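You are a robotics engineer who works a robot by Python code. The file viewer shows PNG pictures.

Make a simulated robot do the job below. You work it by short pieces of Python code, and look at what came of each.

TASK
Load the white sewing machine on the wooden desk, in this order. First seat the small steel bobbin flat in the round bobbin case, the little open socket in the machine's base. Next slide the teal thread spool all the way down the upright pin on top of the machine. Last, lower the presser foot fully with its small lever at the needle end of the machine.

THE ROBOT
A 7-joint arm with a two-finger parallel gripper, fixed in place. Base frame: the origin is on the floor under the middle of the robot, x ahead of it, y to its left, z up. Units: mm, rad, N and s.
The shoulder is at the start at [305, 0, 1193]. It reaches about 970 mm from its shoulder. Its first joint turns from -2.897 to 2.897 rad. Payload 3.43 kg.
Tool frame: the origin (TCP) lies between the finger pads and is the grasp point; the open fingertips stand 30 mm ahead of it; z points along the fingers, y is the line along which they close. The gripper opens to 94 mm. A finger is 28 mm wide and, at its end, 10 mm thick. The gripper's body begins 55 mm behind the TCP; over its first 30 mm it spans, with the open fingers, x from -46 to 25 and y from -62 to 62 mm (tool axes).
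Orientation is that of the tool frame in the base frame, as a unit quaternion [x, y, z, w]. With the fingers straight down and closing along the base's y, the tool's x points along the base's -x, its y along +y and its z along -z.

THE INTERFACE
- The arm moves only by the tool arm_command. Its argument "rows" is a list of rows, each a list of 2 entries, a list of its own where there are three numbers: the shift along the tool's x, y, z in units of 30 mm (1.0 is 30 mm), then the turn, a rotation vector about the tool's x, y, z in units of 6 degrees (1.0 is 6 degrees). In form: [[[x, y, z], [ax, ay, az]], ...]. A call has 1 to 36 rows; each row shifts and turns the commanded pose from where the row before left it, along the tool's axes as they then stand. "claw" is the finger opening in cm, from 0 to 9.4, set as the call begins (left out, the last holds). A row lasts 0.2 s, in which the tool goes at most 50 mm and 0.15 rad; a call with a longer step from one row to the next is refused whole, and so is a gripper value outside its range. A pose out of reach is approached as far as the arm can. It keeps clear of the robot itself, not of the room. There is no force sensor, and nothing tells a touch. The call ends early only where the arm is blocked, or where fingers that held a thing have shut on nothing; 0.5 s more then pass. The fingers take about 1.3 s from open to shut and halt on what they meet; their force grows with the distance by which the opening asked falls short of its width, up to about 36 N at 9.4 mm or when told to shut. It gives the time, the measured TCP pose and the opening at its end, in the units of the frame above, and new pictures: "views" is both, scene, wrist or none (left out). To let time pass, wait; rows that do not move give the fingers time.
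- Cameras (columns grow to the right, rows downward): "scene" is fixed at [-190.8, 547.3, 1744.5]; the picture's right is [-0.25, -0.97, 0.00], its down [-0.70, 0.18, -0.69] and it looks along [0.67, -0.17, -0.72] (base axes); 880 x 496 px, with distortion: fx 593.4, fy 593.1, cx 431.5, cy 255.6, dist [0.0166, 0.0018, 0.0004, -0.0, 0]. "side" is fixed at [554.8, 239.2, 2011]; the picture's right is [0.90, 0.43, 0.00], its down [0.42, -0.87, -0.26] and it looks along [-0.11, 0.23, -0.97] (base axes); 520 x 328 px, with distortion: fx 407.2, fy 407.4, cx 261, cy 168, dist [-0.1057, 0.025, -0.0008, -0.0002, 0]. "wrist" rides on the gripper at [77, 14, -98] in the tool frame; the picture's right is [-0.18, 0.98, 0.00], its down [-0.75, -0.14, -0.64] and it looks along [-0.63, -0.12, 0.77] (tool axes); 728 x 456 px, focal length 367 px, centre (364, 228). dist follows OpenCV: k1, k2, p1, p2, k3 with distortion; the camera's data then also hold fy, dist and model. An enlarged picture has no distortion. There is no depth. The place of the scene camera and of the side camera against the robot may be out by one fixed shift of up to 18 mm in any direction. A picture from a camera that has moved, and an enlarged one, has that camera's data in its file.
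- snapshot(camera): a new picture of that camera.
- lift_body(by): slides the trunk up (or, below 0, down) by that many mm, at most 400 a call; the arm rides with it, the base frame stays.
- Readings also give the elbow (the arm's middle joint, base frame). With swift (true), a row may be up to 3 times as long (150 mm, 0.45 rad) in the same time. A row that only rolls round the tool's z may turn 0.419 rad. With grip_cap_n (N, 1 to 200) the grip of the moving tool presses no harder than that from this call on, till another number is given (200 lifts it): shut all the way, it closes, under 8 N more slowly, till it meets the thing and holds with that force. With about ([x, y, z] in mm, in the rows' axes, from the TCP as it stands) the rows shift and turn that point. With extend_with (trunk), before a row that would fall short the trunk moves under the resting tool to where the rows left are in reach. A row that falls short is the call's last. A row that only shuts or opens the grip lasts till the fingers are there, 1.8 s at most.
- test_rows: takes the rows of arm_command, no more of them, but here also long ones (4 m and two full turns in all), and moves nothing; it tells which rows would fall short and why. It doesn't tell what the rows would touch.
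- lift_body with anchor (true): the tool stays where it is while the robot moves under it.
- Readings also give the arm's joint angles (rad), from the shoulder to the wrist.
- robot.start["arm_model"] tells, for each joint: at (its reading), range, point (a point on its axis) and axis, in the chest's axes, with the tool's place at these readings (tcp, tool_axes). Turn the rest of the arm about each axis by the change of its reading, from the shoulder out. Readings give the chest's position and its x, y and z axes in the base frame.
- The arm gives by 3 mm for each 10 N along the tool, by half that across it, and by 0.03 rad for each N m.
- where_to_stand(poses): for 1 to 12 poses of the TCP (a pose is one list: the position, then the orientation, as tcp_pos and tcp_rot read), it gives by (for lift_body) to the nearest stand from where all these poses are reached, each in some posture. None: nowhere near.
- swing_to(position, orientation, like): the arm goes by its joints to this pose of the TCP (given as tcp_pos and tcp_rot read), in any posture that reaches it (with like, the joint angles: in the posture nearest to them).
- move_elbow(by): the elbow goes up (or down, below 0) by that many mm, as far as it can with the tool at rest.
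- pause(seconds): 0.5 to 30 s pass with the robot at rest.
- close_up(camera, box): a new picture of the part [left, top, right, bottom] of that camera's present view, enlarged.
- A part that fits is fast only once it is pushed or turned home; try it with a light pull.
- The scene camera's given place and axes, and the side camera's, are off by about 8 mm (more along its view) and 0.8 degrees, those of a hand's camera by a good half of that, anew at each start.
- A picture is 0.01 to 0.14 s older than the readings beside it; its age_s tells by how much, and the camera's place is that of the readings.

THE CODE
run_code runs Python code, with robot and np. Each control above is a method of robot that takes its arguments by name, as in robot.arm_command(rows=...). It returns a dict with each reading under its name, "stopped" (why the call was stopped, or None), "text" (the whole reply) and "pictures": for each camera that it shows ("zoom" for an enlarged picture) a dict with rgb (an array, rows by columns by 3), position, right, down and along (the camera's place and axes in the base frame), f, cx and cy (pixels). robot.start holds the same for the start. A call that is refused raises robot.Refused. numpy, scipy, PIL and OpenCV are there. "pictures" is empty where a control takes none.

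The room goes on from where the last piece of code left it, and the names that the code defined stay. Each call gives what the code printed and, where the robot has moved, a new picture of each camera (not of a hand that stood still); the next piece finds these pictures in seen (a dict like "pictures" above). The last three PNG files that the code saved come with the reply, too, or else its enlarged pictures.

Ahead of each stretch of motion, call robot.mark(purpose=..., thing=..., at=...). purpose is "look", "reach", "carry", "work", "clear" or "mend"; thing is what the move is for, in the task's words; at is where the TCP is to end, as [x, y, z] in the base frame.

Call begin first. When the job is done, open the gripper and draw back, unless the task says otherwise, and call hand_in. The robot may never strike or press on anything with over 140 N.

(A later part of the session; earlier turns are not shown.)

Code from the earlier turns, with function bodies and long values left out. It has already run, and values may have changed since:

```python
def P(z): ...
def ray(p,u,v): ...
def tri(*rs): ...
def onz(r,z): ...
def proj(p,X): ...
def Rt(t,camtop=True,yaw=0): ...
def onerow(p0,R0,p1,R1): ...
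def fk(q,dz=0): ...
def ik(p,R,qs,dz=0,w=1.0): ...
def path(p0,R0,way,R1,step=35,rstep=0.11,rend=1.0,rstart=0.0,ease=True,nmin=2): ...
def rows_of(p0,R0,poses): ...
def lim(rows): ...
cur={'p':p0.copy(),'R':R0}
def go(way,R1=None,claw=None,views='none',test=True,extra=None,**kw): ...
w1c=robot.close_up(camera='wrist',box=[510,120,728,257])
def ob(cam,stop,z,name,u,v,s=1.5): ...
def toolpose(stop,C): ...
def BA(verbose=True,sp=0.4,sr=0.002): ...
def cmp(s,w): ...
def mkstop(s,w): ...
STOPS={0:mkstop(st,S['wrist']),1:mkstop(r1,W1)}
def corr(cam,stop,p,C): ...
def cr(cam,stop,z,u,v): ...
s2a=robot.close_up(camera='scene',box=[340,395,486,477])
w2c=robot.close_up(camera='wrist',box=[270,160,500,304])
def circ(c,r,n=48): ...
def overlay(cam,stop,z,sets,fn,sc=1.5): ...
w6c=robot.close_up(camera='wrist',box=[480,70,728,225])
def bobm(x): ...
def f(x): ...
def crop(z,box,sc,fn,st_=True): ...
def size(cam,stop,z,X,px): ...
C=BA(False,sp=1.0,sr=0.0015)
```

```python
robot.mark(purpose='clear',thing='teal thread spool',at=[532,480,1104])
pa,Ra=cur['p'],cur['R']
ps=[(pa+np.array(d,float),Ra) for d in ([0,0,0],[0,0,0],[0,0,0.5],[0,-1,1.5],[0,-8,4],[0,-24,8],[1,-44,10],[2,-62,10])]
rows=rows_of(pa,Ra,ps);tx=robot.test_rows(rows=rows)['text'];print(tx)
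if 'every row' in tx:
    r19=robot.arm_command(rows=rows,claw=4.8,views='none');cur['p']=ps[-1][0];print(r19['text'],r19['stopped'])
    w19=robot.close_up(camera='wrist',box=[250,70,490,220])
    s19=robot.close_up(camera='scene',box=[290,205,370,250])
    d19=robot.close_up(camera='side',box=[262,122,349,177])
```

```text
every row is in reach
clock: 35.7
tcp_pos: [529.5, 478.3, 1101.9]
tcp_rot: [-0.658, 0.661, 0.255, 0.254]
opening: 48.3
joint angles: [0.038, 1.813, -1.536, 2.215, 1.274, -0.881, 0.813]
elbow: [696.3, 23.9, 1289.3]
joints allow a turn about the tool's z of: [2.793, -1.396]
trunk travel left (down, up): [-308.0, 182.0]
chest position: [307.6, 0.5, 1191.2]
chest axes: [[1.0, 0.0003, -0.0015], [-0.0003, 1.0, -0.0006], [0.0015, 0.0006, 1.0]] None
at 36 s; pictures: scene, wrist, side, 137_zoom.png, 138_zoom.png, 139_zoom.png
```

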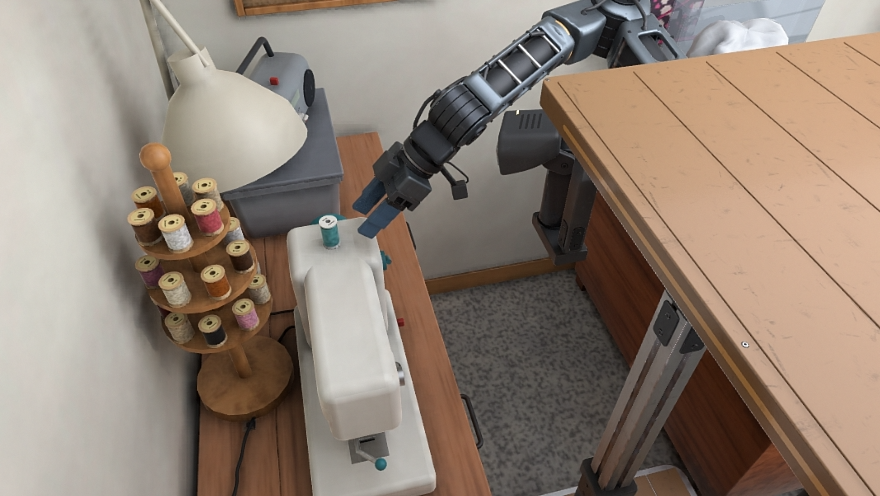

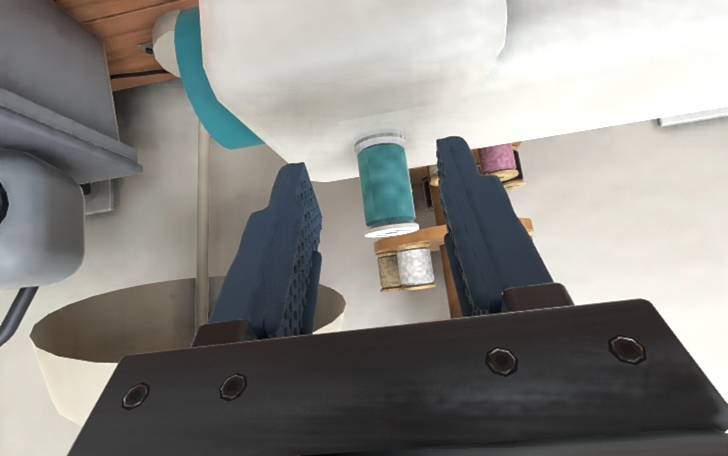

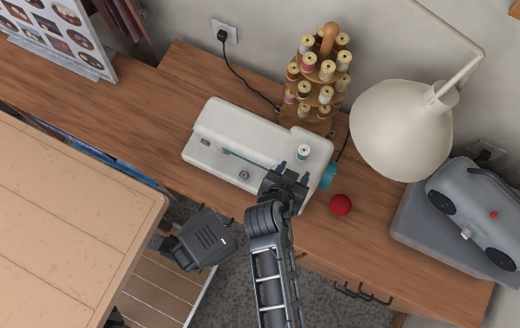

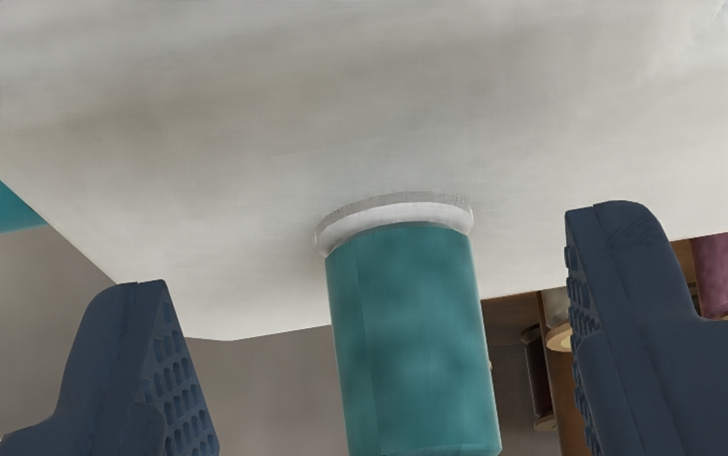

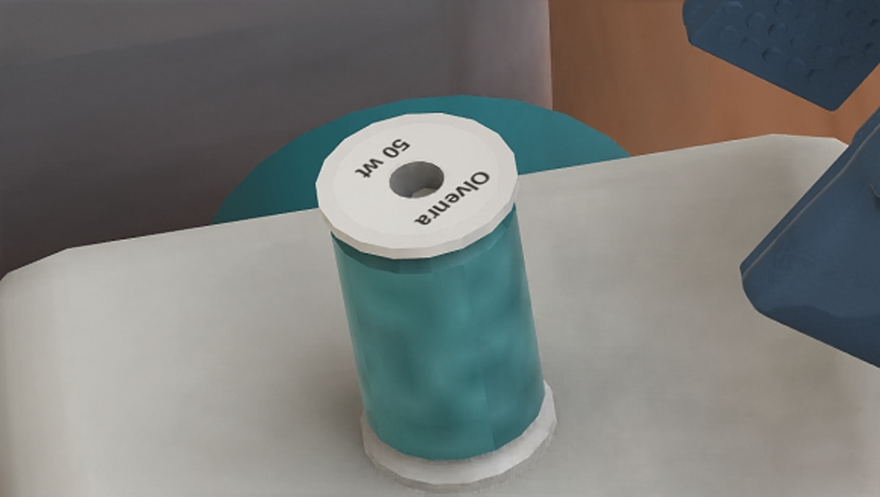

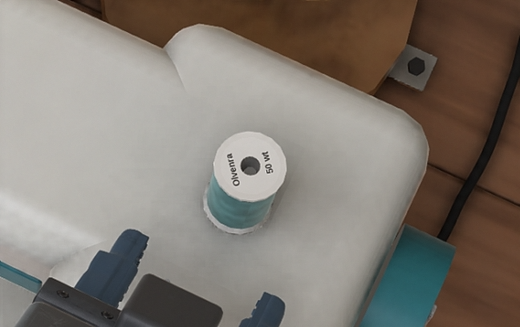

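```python
print('spool top',tri(cr('scene',0,s19,416,179),cr('side',0,d19,250,165.5)))
print('foot corner',tri(cr('wrist',1,w1c,233,85),cr('wrist',2,w2c,177,43),cr('wrist',6,w6c,441,232)))
print('foot corner b',tri(cr('wrist',1,w1c,127,99),cr('wrist',6,w6c,314,251)))
print('knob dia',size('scene',2,s2a,C['knob'],73),C['knob'])
print('bend',tri(cr('scene',2,s2a,108,342),cr('wrist',2,w2c,447,278),cr('wrist',1,w1c,420,305)))
o,d=cr('wrist',1,w1c,640,440);print('head end',o+d*(510-o[1])/d[1]);o,d=cr('wrist',2,w2c,431,450);print('head end',o+d*(520-o[1])/d[1])
BOX={'base':([193,456,781],[595,645,841]),'pillar':([465,473,841],[595,628,1045]),'arm':([238,497,965],[470,605,1050]),'head':([238,497,908],[325,605,1050]),'dial':([268,480,978],[305,500,1016]),'knob':([505,448,955],[557,475,1005]),'red':([505,440,808],[528,458,828]),'wheel':([595,500,930],[632,602,1040]),'desk':([-500,372,700],[1100,850,782]),'ring':([380,469,840],[410,500,856]),'spool':([514,535,1044],[546,566,1095]),'ball':([197,527,888],[218,548,908])}
def boxpts(a,b,n=4): return np.array(np.meshgrid(*[np.linspace(a[i],b[i],n) for i in range(3)])).reshape(3,-1).T
def gpts(op): return np.vstack([boxpts([-14,-op/2-14,-55],[14,op/2+14,30],5),boxpts([-25,-52,-105],[25,52,-55]),boxpts([-46,-18,-88],[-25,18,-55]),boxpts([58,-6,-125],[102,34,-82]),boxpts([-50,-50,-255],[50,50,-105],5)])
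def clear(ps,op=10,skip=()):
    out={}
    for p,R in ps:
        X=p+[0,2,3]+R.apply(gpts(op))
        for k,(a,b) in BOX.items():
            if k in skip: continue
            dd=np.linalg.norm(np.maximum(np.maximum(np.array(a)-X,X-np.array(b)),0),axis=1).min();out[k]=min(out.get(k,999),round(dd))
    return out
pa,Ra=cur['p'],cur['R']
for tt,yaw in ((60,0),(56,-8)):
  RL=Rt(tt,False,yaw);off=RL.apply([13.5,0,29.4]);hov=C['knob']+[0,2,10+10]-off-[0,2,3]
  for way in ([[540,415,1080],[545,392,990],[470,398,935],[300,425,935],[215,470,952],hov],[[570,420,1075],[585,392,980],[480,398,915],[300,425,925],[215,470,950],hov],[[600,425,1070],[610,392,970],[480,398,905],[300,428,915],[215,470,948],hov]):
    ps=path(pa,Ra,way,RL,step=34,rstart=0.15,rend=0.75);rows=rows_of(pa,Ra,ps+[(hov-[0,0,28],RL)])
    print(tt,hov,lim(rows),robot.test_rows(rows=rows)['text'][-260:],clear(ps+[(hov-[0,0,28],RL)],skip=('ball',)),clear(ps)['ball'])
```

```text
spool top (array([ 529.33,  551.4 , 1094.89]), [0.1, 0.1])
foot corner (array([275.33, 536.92, 853.62]), [0.2, 0.2, 0.0])
foot corner b (array([294.26, 537.93, 853.  ]), [0.0, 0.0])
knob dia 17.726941678853347 [207.07 537.45 897.84]
bend (array([234.89, 567.09, 897.7 ]), [0.4, 0.3, 0.2])
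head end [240.83 510.   928.69]
head end [240.84 520.   926.35]
60 [207.07 518.74 941.24] (18, np.float64(47.3278513178012), np.float64(0.03847326643415152)) would fall short: row 2, 3, 4, 8, 9, 10, 11, 12, 13, 14 (row 2: the arm would meet the robot's body; short by 15.0 mm and 0.0 rad; another posture of the arm reaches the last pose; with extend_with the robot looks for a place from which the rows are in reach) {'base': 48, 'pillar': 25, 'arm': 9, 'head': 5, 'dial': 9, 'knob': 22, 'red': 88, 'wheel': 60, 'desk': 87, 'ring': 67, 'spool': 48} 9
60 [207.07 518.74 941.24] (20, np.float64(47.611373145668466), np.float64(0.03442820349829919)) would fall short: row 12 (row 12: joint 4 at its end (1 is at the shoulder); short by 11.0 mm and 0.0 rad; another posture of the arm reaches the last pose; with extend_with the robot looks for a place from which the rows are in reach) {'base': 48, 'pillar': 23, 'arm': 9, 'head': 5, 'dial': 9, 'knob': 19, 'red': 66, 'wheel': 51, 'desk': 87, 'ring': 54, 'spool': 43} 9
60 [207.07 518.74 941.24] (21, np.float64(50.83090695075514), np.float64(0.032659473627943976)) every row is in reach {'base': 48, 'pillar': 21, 'arm': 10, 'head': 4, 'dial': 9, 'knob': 34, 'red': 57, 'wheel': 43, 'desk': 87, 'ring': 45, 'spool': 38} 9
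56 [204.73 520.79 942.48] (18, np.float64(47.625285825154165), np.float64(0.034443459868288735)) would fall short: row 2, 3, 4, 8, 9, 10, 11, 12, 13, 14 (row 2: the arm would meet the robot's body; short by 15.0 mm and 0.0 rad; another posture of the arm reaches the last pose; with extend_with the robot looks for a place from which the rows are in reach) {'base': 48, 'pillar': 25, 'arm': 9, 'head': 2, 'dial': 16, 'knob': 21, 'red': 89, 'wheel': 60, 'desk': 97, 'ring': 67, 'spool': 48} 9
56 [204.73 520.79 942.48] (20, np.float64(47.91144040516164), np.float64(0.030822089087770357)) would fall short: row 12, 13 (row 12: joint 4 at its end (1 is at the shoulder); short by 39.0 mm and 0.035 rad; another posture of the arm reaches the last pose; with extend_with the robot looks for a place from which the rows are in reach) {'base': 48, 'pillar': 23, 'arm': 9, 'head': 2, 'dial': 16, 'knob': 19, 'red': 66, 'wheel': 51, 'desk': 97, 'ring': 56, 'spool': 43} 9
56 [204.73 520.79 942.48] (21, np.float64(51.105645504212944), np.float64(0.02923862134630144)) every row is in reach {'base': 48, 'pillar': 21, 'arm': 11, 'head': 2, 'dial': 16, 'knob': 35, 'red': 57, 'wheel': 43, 'desk': 96, 'ring': 48, 'spool': 38} 9
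at 36 s; pictures: scene, wrist, side
```

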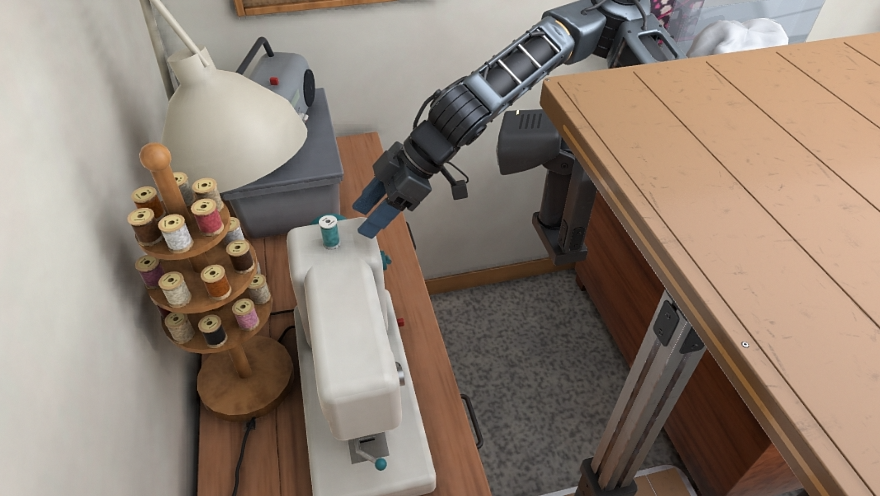

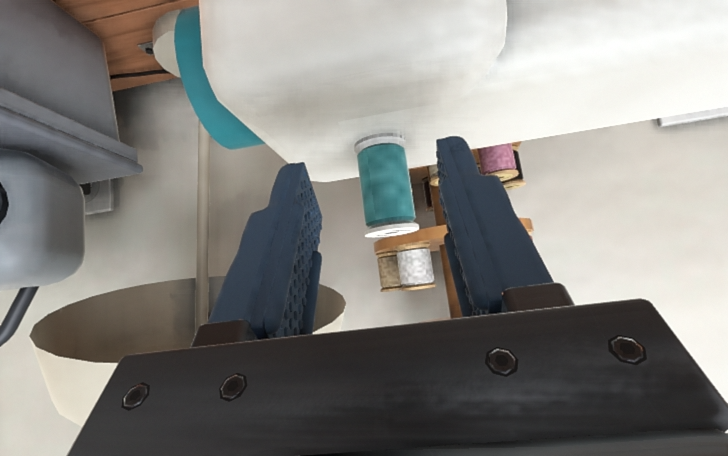

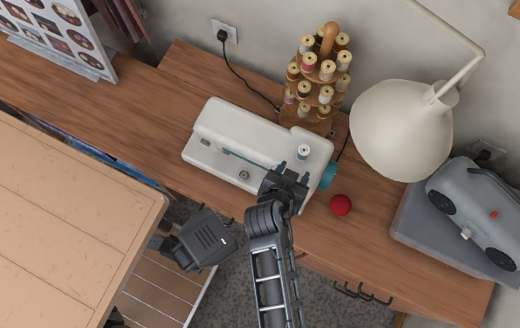

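```python
RL=Rt(66,False,0);off=RL.apply([13.5,0,29.4]);hov=C['knob']+[0,2,9+9]-off-[-0.5,2,3]
way=[[600,425,1070],[610,392,970],[480,402,905],[300,432,912],[214,455,936],[207,485,943],hov]
ps=path(pa,Ra,way,RL,step=31,rstart=0.35,rend=0.9);rows=rows_of(pa,Ra,ps+[(hov-[0,0,28],RL)])
tx=robot.test_rows(rows=rows)['text'];cl=clear(ps+[(hov-[0,0,28],RL)],skip=('ball',));print(hov,lim(rows),tx,cl,clear(ps)['ball'],clear(ps[:6],op=48))
if 'every row' in tx and lim(rows)[1]<50 and min(cl.values())>=8:
    robot.mark(purpose='reach',thing='presser foot lever',at=[207,518,931])
    r20=go(way,RL,claw=0,step=31,rstart=0.35,rend=0.9)
    w20=robot.close_up(camera='wrist',box=[130,0,490,225])
    s20=robot.close_up(camera='scene',box=[340,395,486,477])
    d20=robot.close_up(camera='side',box=[160,115,247,170])
```

```text
[207.57 516.09 937.14] (23, np.float64(47.40653256940775), np.float64(0.04320110108071482)) every row is in reach {'base': 45, 'pillar': 21, 'arm': 12, 'head': 9, 'dial': 9, 'knob': 36, 'red': 55, 'wheel': 42, 'desk': 70, 'ring': 41, 'spool': 37} 7 {'base': 147, 'pillar': 21, 'arm': 50, 'head': 189, 'dial': 214, 'knob': 21, 'red': 161, 'wheel': 38, 'desk': 199, 'ring': 211, 'spool': 37, 'ball': 339}
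clock: 40.4
tcp_pos: [207.6, 519.5, 942.4]
tcp_rot: [-0.591, 0.595, 0.384, 0.385]
opening: 0.0
joint angles: [-0.593, 0.681, -1.646, 2.304, -0.204, -1.447, 0.941]
elbow: [491.6, 171.7, 878.4]
joints allow a turn about the tool's z of: [2.618, -0.873]
trunk travel left (down, up): [-308.0, 182.0]
chest position: [307.2, 0.8, 1191.8]
chest axes: [[1.0, 0.0, -0.0012], [0.0, 1.0, -0.0009], [0.0012, 0.0009, 1.0]]
stopped None err [0.03 3.41 5.26] [-0.08  0.11 -0.32]
at 40 s; pictures: scene, wrist, side, 151_zoom.png, 152_zoom.png, 153_zoom.png
```

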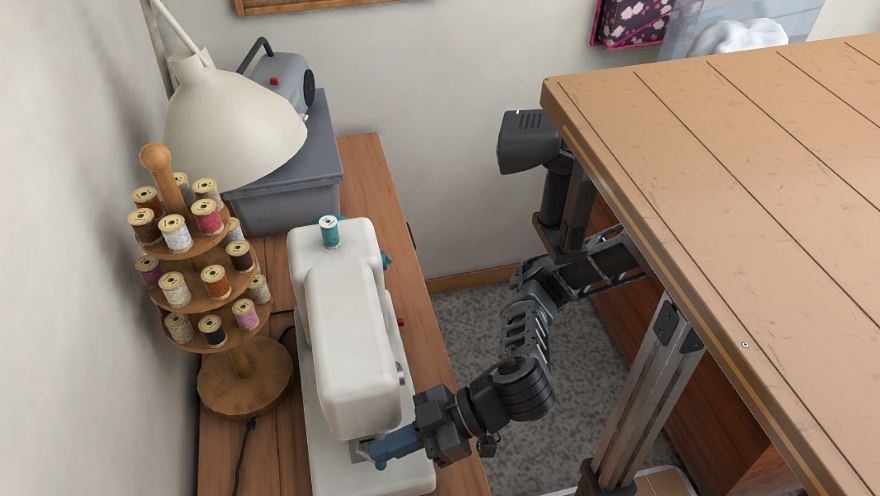

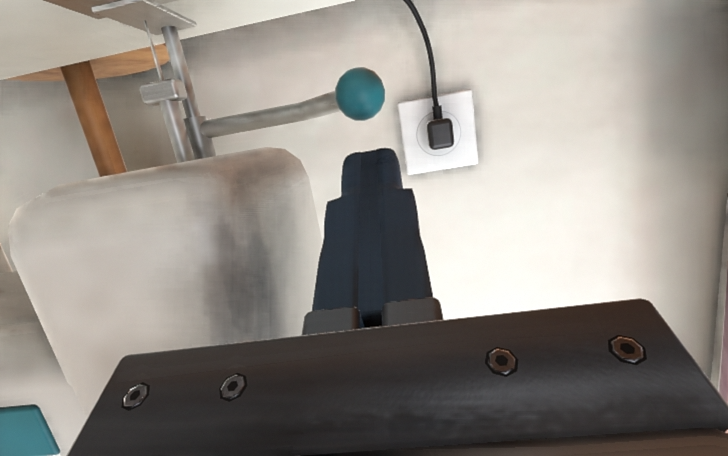

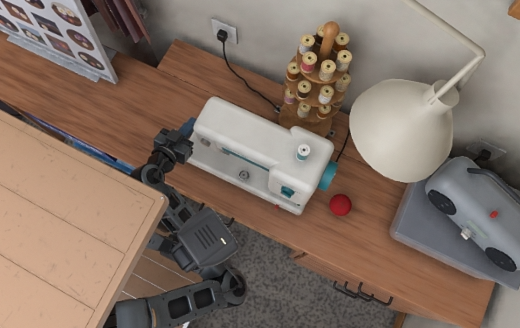

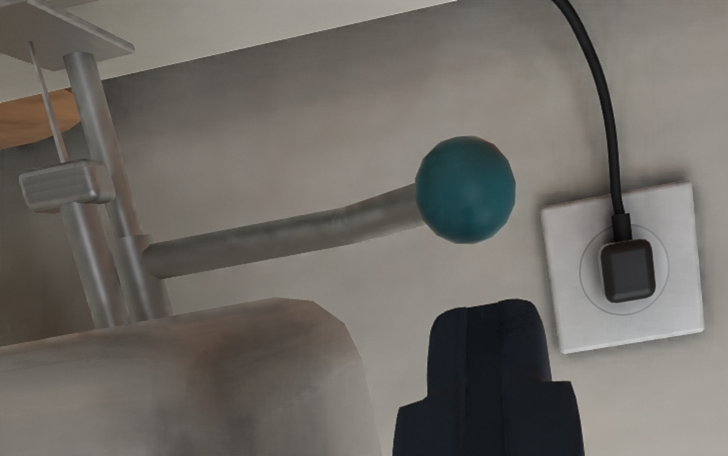

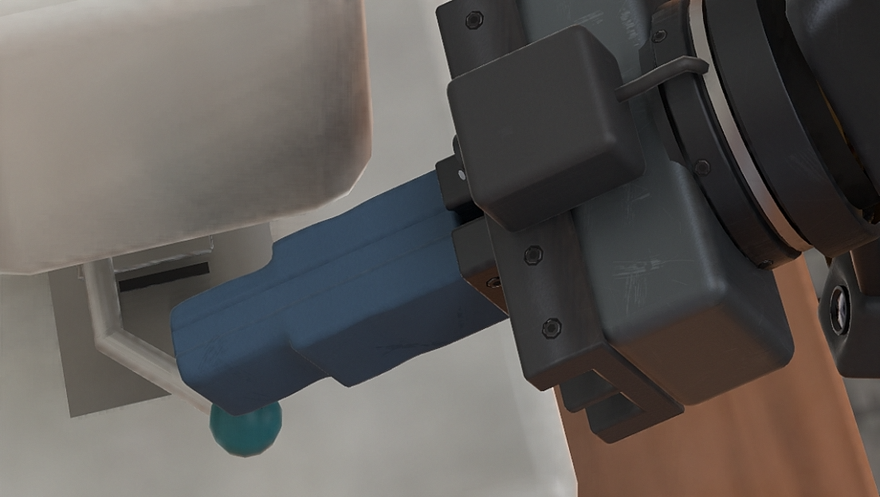

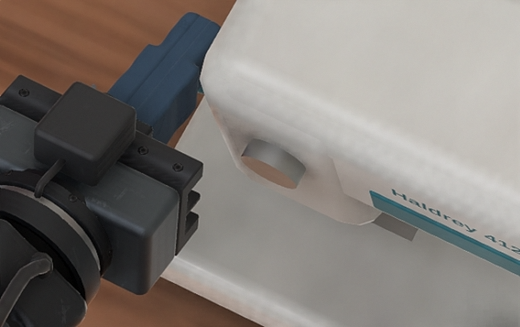

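```python
W20=seen['wrist'];STOPS[20]=mkstop(r20,W20)
ob('wrist',20,w20,'knob',465.5,190,2);ob('scene',20,s20,'T_s1',533,255,1.2);ob('scene',20,s20,'T_s2',551.5,328,1.2)
C=BA(False,sp=1.0,sr=0.0015)
t,R=toolpose(20,C);corner=t+R.apply([C['fing'][0],0,C['fing'][2]]);e=corner-C['knob']-[0,0,9];print(e,t-cur['p'])
assert abs(e[0])<3 and -2<e[1]<8 and 7<e[2]<14
robot.mark(purpose='work',thing='presser foot lever',at=[207,518,918])
r21=go([cur['p']+[-e[0],0,-e[2]-12.5]],step=4)
w21=robot.close_up(camera='wrist',box=[60,0,440,238])
w21b=robot.close_up(camera='wrist',box=[70,0,260,119])
s21=robot.close_up(camera='scene',box=[340,395,486,477])
```

```text
[ 0.45  3.14 10.98] [-0.16  3.05  4.97]
clock: 41.8
tcp_pos: [207.0, 516.9, 920.4]
tcp_rot: [-0.589, 0.594, 0.387, 0.389]
opening: 0.0
joint angles: [-0.539, 0.651, -1.716, 2.274, -0.257, -1.386, 0.955]
elbow: [489.7, 154.4, 869.4]
joints allow a turn about the tool's z of: [2.618, -0.873]
trunk travel left (down, up): [-308.0, 182.0]
chest position: [306.4, 1.5, 1193.2]
chest axes: [[1.0, 0.0, -0.0011], [0.0, 1.0, -0.0007], [0.0011, 0.0007, 1.0]]
stopped None err [-0.12  0.81  6.74] [ 0.53  0.08 -0.43]
at 42 s; pictures: scene, wrist, side, 157_zoom.png, 158_zoom.png, 159_zoom.png
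```

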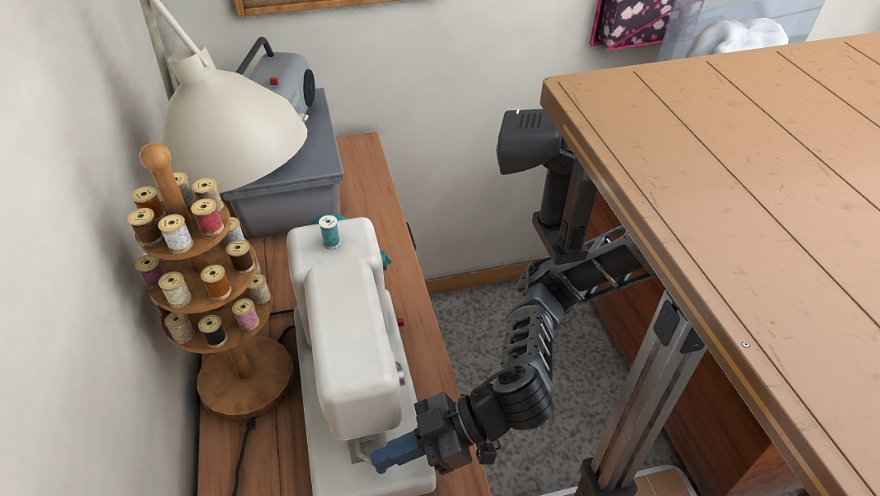

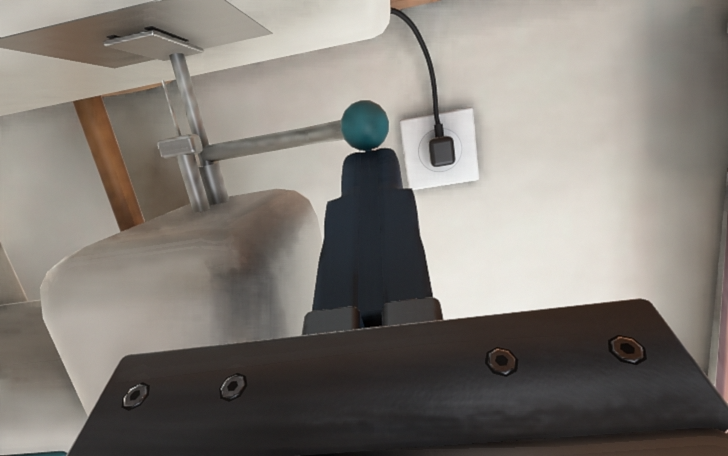

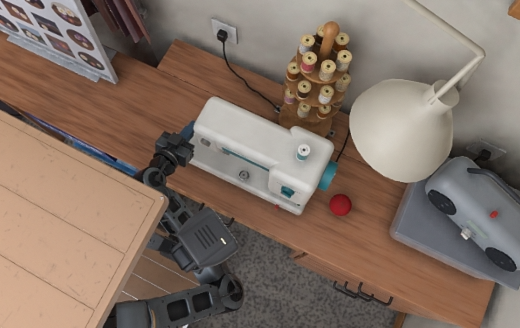

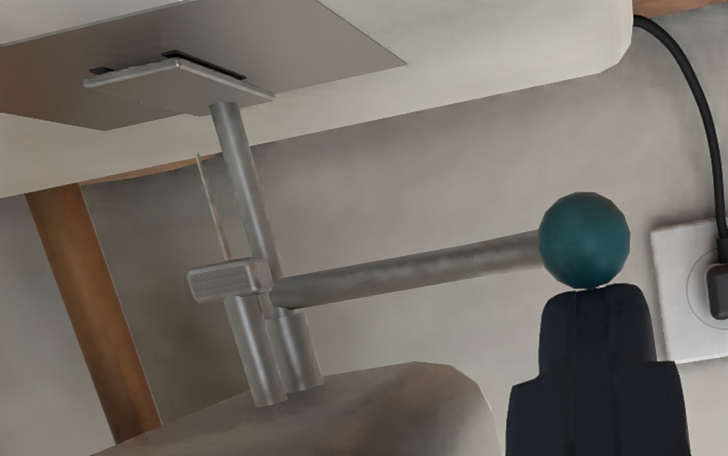

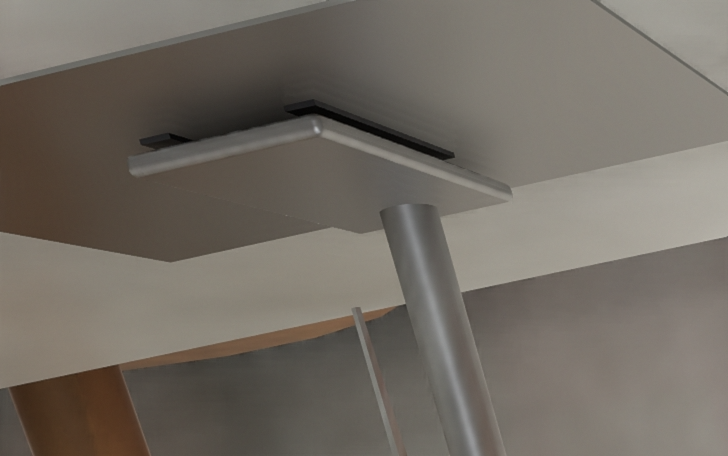

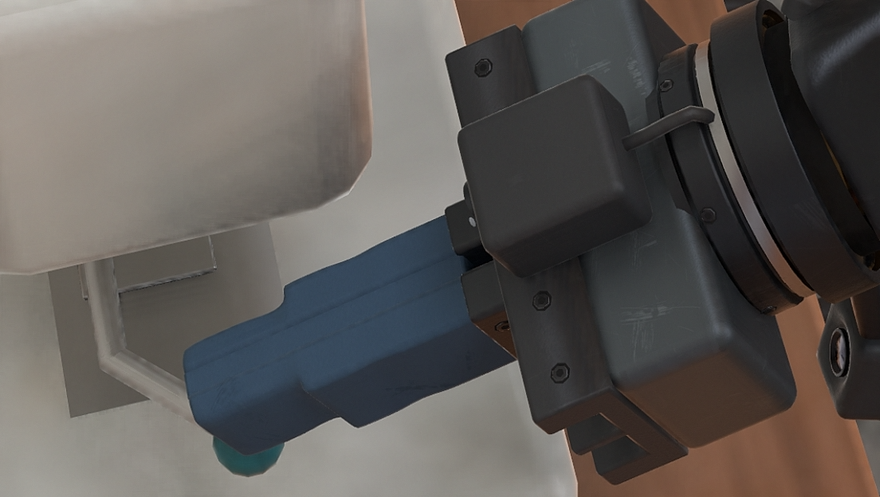

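```python
r22=go([cur['p']+[0,0.5,-3.5]],nmin=2)
w22=robot.close_up(camera='wrist',box=[60,0,440,238])
w22b=robot.close_up(camera='wrist',box=[70,0,260,119])
s22=robot.close_up(camera='scene',box=[340,395,486,477])
```

```text
clock: 42.4
tcp_pos: [207.2, 519.6, 919.8]
tcp_rot: [-0.587, 0.591, 0.391, 0.392]
opening: 0.0
joint angles: [-0.531, 0.648, -1.724, 2.269, -0.271, -1.367, 0.958]
elbow: [490.3, 154.0, 867.5]
joints allow a turn about the tool's z of: [2.618, -0.873]
trunk travel left (down, up): [-308.0, 182.0]
chest position: [306.3, 1.5, 1193.2]
chest axes: [[1.0, 0.0, -0.001], [0.0, 1.0, -0.0007], [0.001, 0.0007, 1.0]]
stopped None err [0.08 3.01 9.64] [ 1.22  0.11 -0.32]
at 42 s; pictures: scene, wrist, side, 163_zoom.png, 164_zoom.png, 165_zoom.png
```

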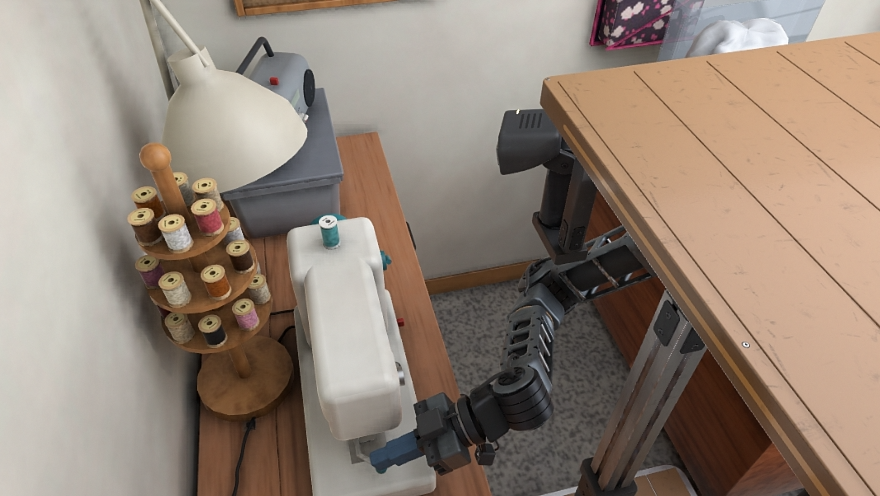

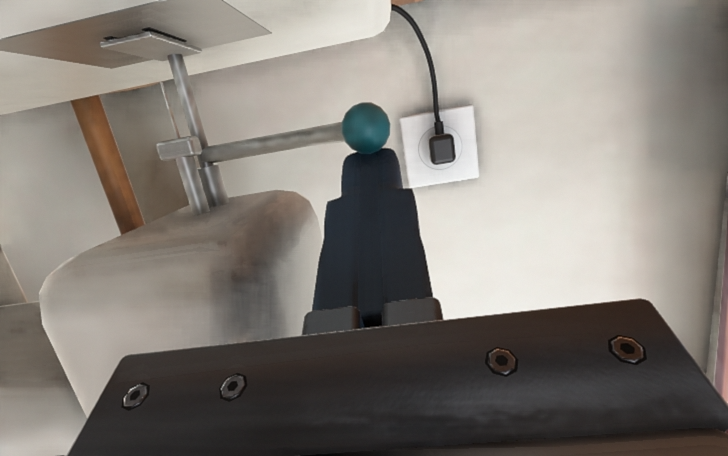

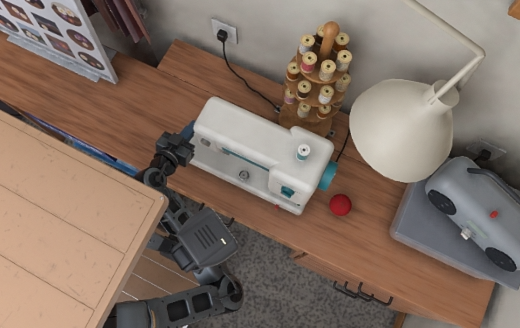

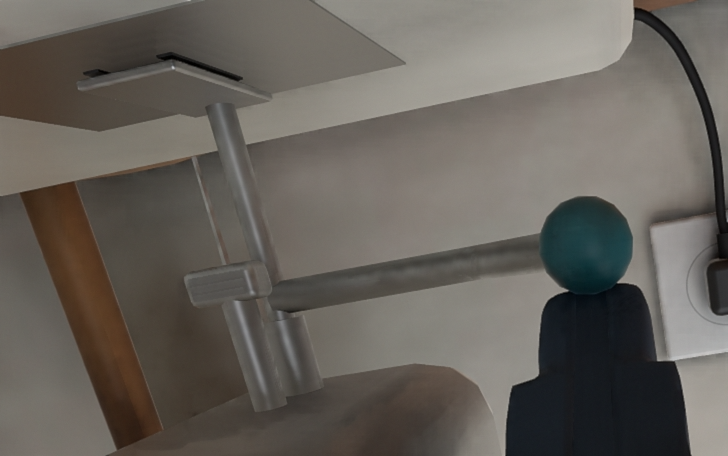

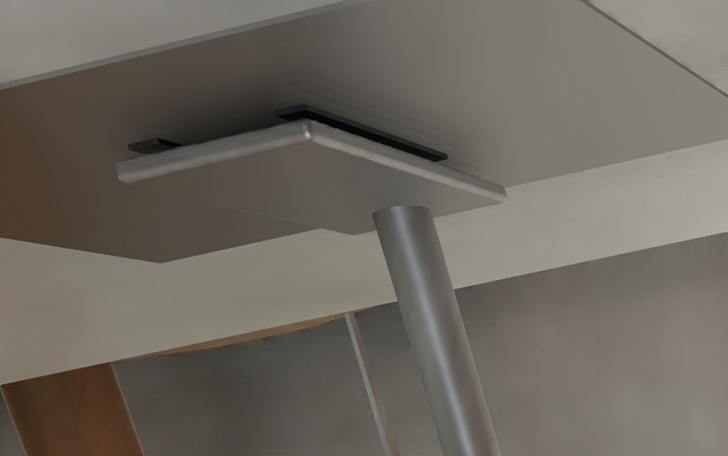

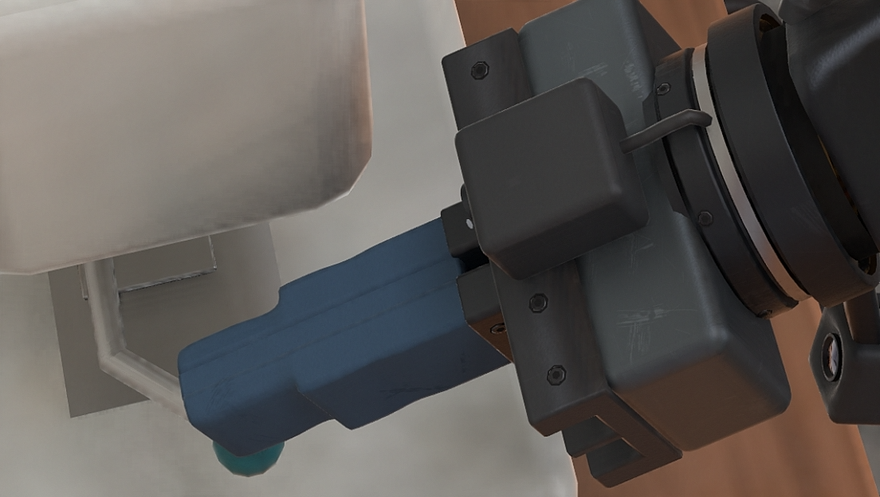

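```python
robot.mark(purpose='clear',thing='presser foot lever',at=[207,455,944])
g=cur['p'].copy()
r23=go([g+[0,-2,16],g+[0,-25,27],[207,453,940]],step=16)
s23=robot.close_up(camera='scene',box=[340,395,486,477])
w23=robot.close_up(camera='wrist',box=[120,0,440,200])
d23=robot.close_up(camera='side',box=[160,115,247,170])
```

```text
clock: 44.6
tcp_pos: [206.4, 453.5, 942.2]
tcp_rot: [-0.591, 0.595, 0.384, 0.386]
opening: 0.0
joint angles: [-0.461, 0.639, -1.834, 2.461, -0.302, -1.534, 0.937]
elbow: [496.6, 137.2, 863.4]
joints allow a turn about the tool's z of: [2.618, -1.047]
trunk travel left (down, up): [-308.0, 182.0]
chest position: [306.5, 1.5, 1193.1]
chest axes: [[1.0, 0.0, -0.0011], [0.0, 1.0, -0.0008], [0.0011, 0.0008, 1.0]]
stopped None err [-0.6  0.5  2.2] [-0.01  0.04 -0.36]
at 45 s; pictures: scene, wrist, side, 169_zoom.png, 170_zoom.png, 171_zoom.png
```

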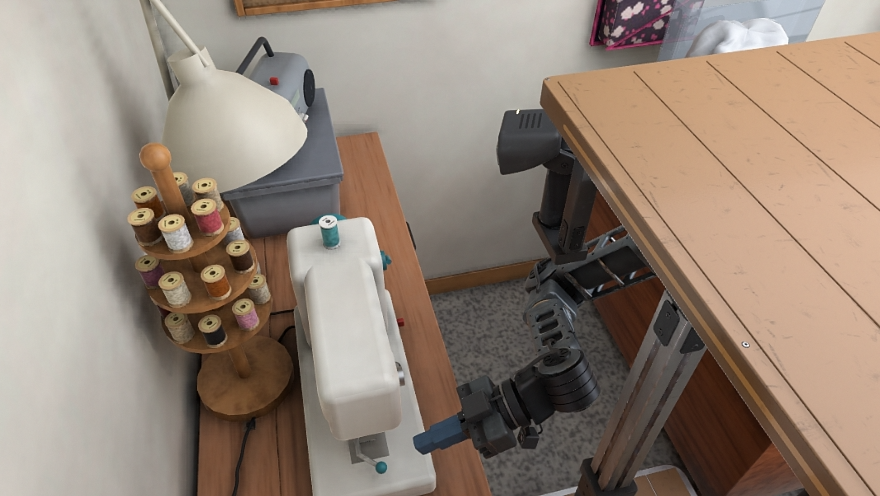

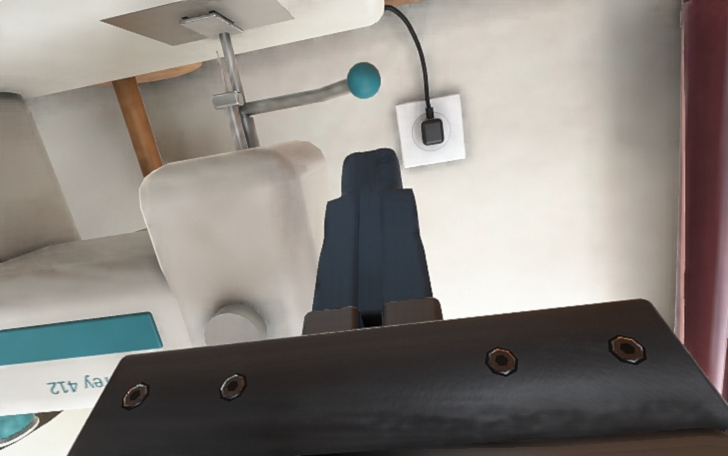

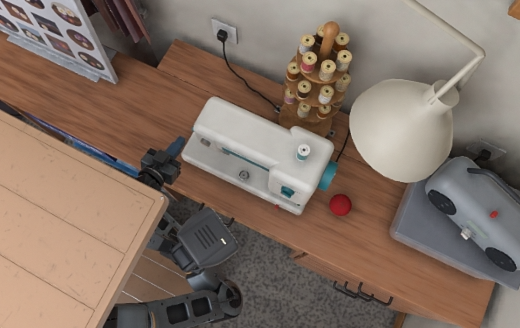

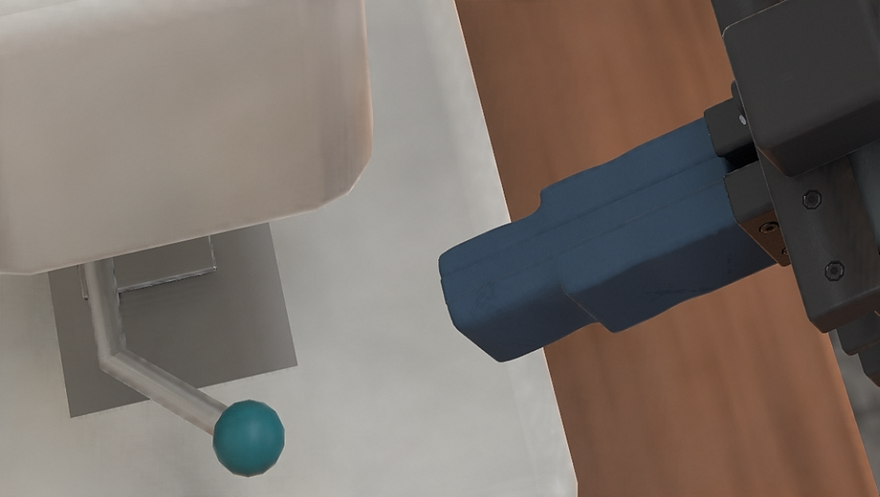

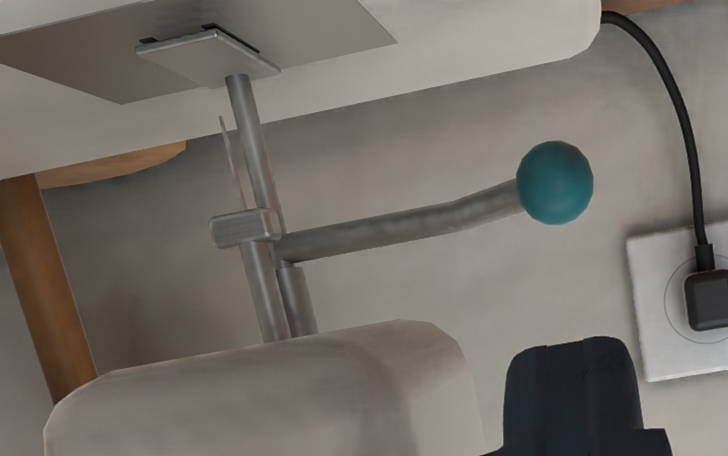

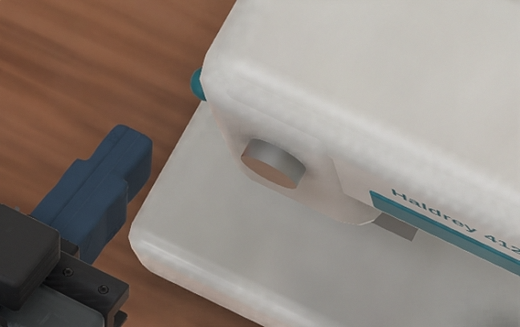

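```python
pa,Ra=cur['p'],cur['R']
for tg,tt in (([185,400,915],60),([185,410,915],66),([190,420,925],66),([200,430,935],66)):
    R1=Rt(tt,False);ps=path(pa,Ra,[tg],R1,step=10)
    tx=robot.test_rows(rows=rows_of(pa,Ra,ps))['text'];print(tg,tx[:120],clear(ps[-1:],op=94))
    if 'every row' in tx:
        robot.mark(purpose='clear',thing='presser foot lever',at=tg)
        r24=go([tg],R1,claw=9.4,step=10);break
f1=robot.close_up(camera='side',box=[215,125,335,200])
f2=robot.close_up(camera='scene',box=[340,395,486,477])
f3=robot.close_up(camera='wrist',box=[0,0,420,263])
```

```text
[185, 400, 915] every row is in reach {'base': 61, 'pillar': 222, 'arm': 80, 'head': 62, 'dial': 80, 'knob': 262, 'red': 267, 'wheel': 355, 'desk': 109, 'ring': 147, 'spool': 314, 'ball': 92}
clock: 46.4
tcp_pos: [182.8, 401.8, 917.5]
tcp_rot: [-0.609, 0.614, 0.356, 0.354]
opening: 94.0
joint angles: [-0.44, 0.588, -1.979, 2.527, -0.353, -1.667, 0.953]
elbow: [480.0, 125.1, 849.0]
joints allow a turn about the tool's z of: [0.349, -1.047]
trunk travel left (down, up): [-308.0, 182.0]
chest position: [306.4, 1.4, 1192.7]
chest axes: [[1.0, 0.0, -0.0011], [0.0, 1.0, -0.0007], [0.0011, 0.0007, 1.0]]
stopped None err [-2.2  1.8  2.5] [ 0.27  0.34 -0.27]
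at 46 s; pictures: scene, wrist, side, 176_zoom.png, 177_zoom.png, 178_zoom.png
```

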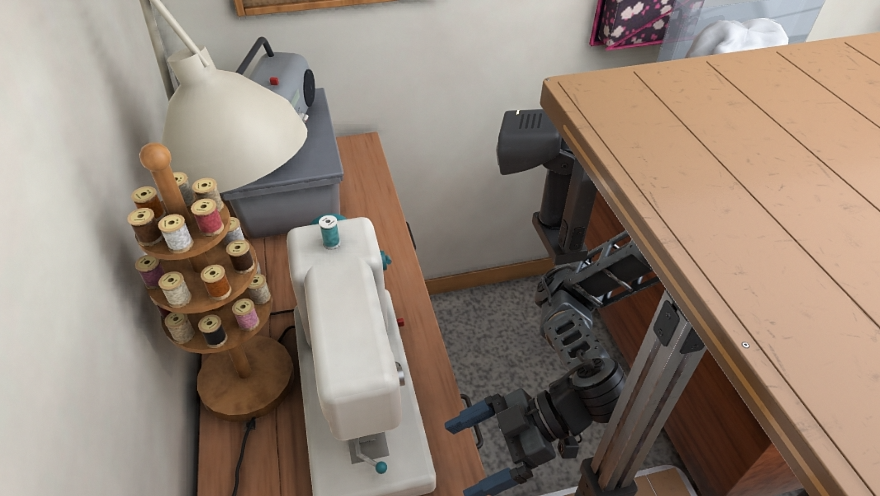

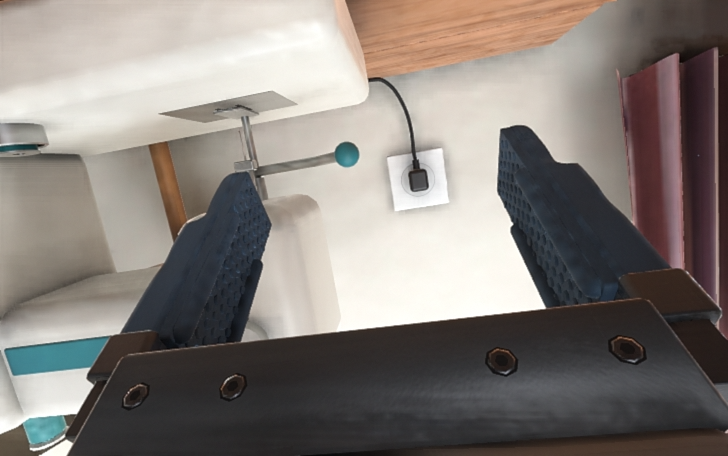

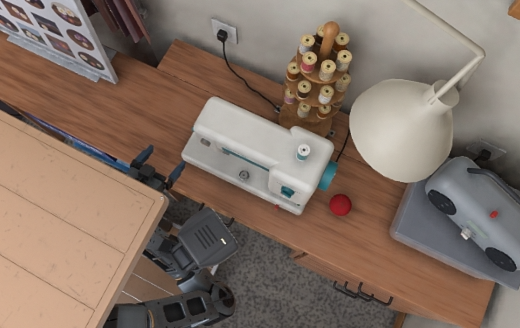

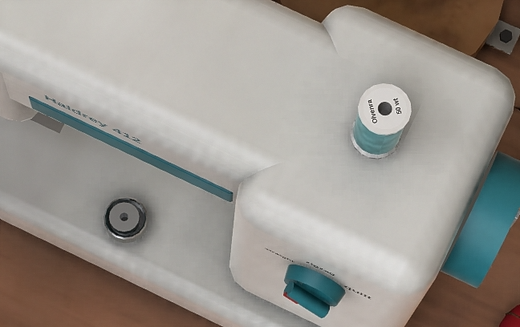

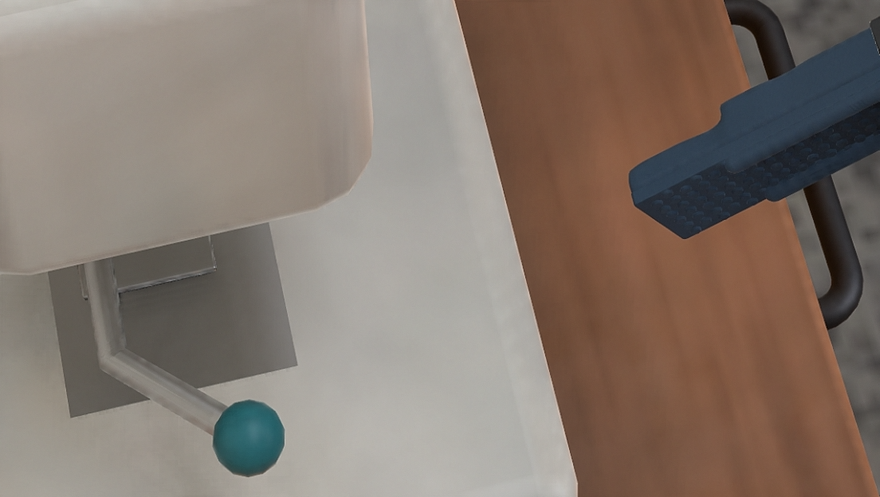

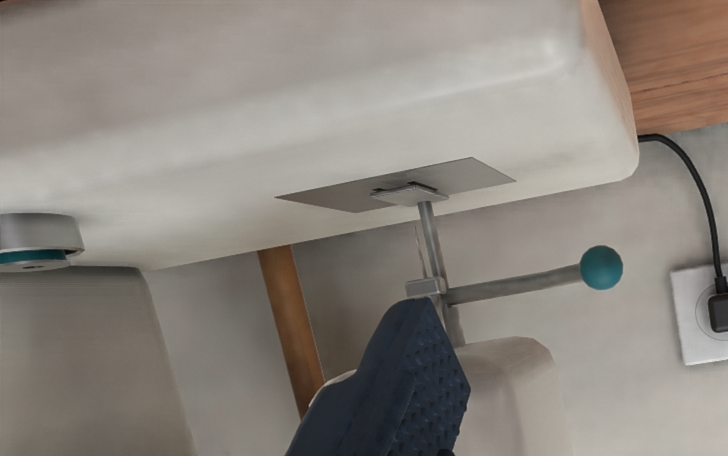

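Request:
hand_in()

```text
Handed in.
```

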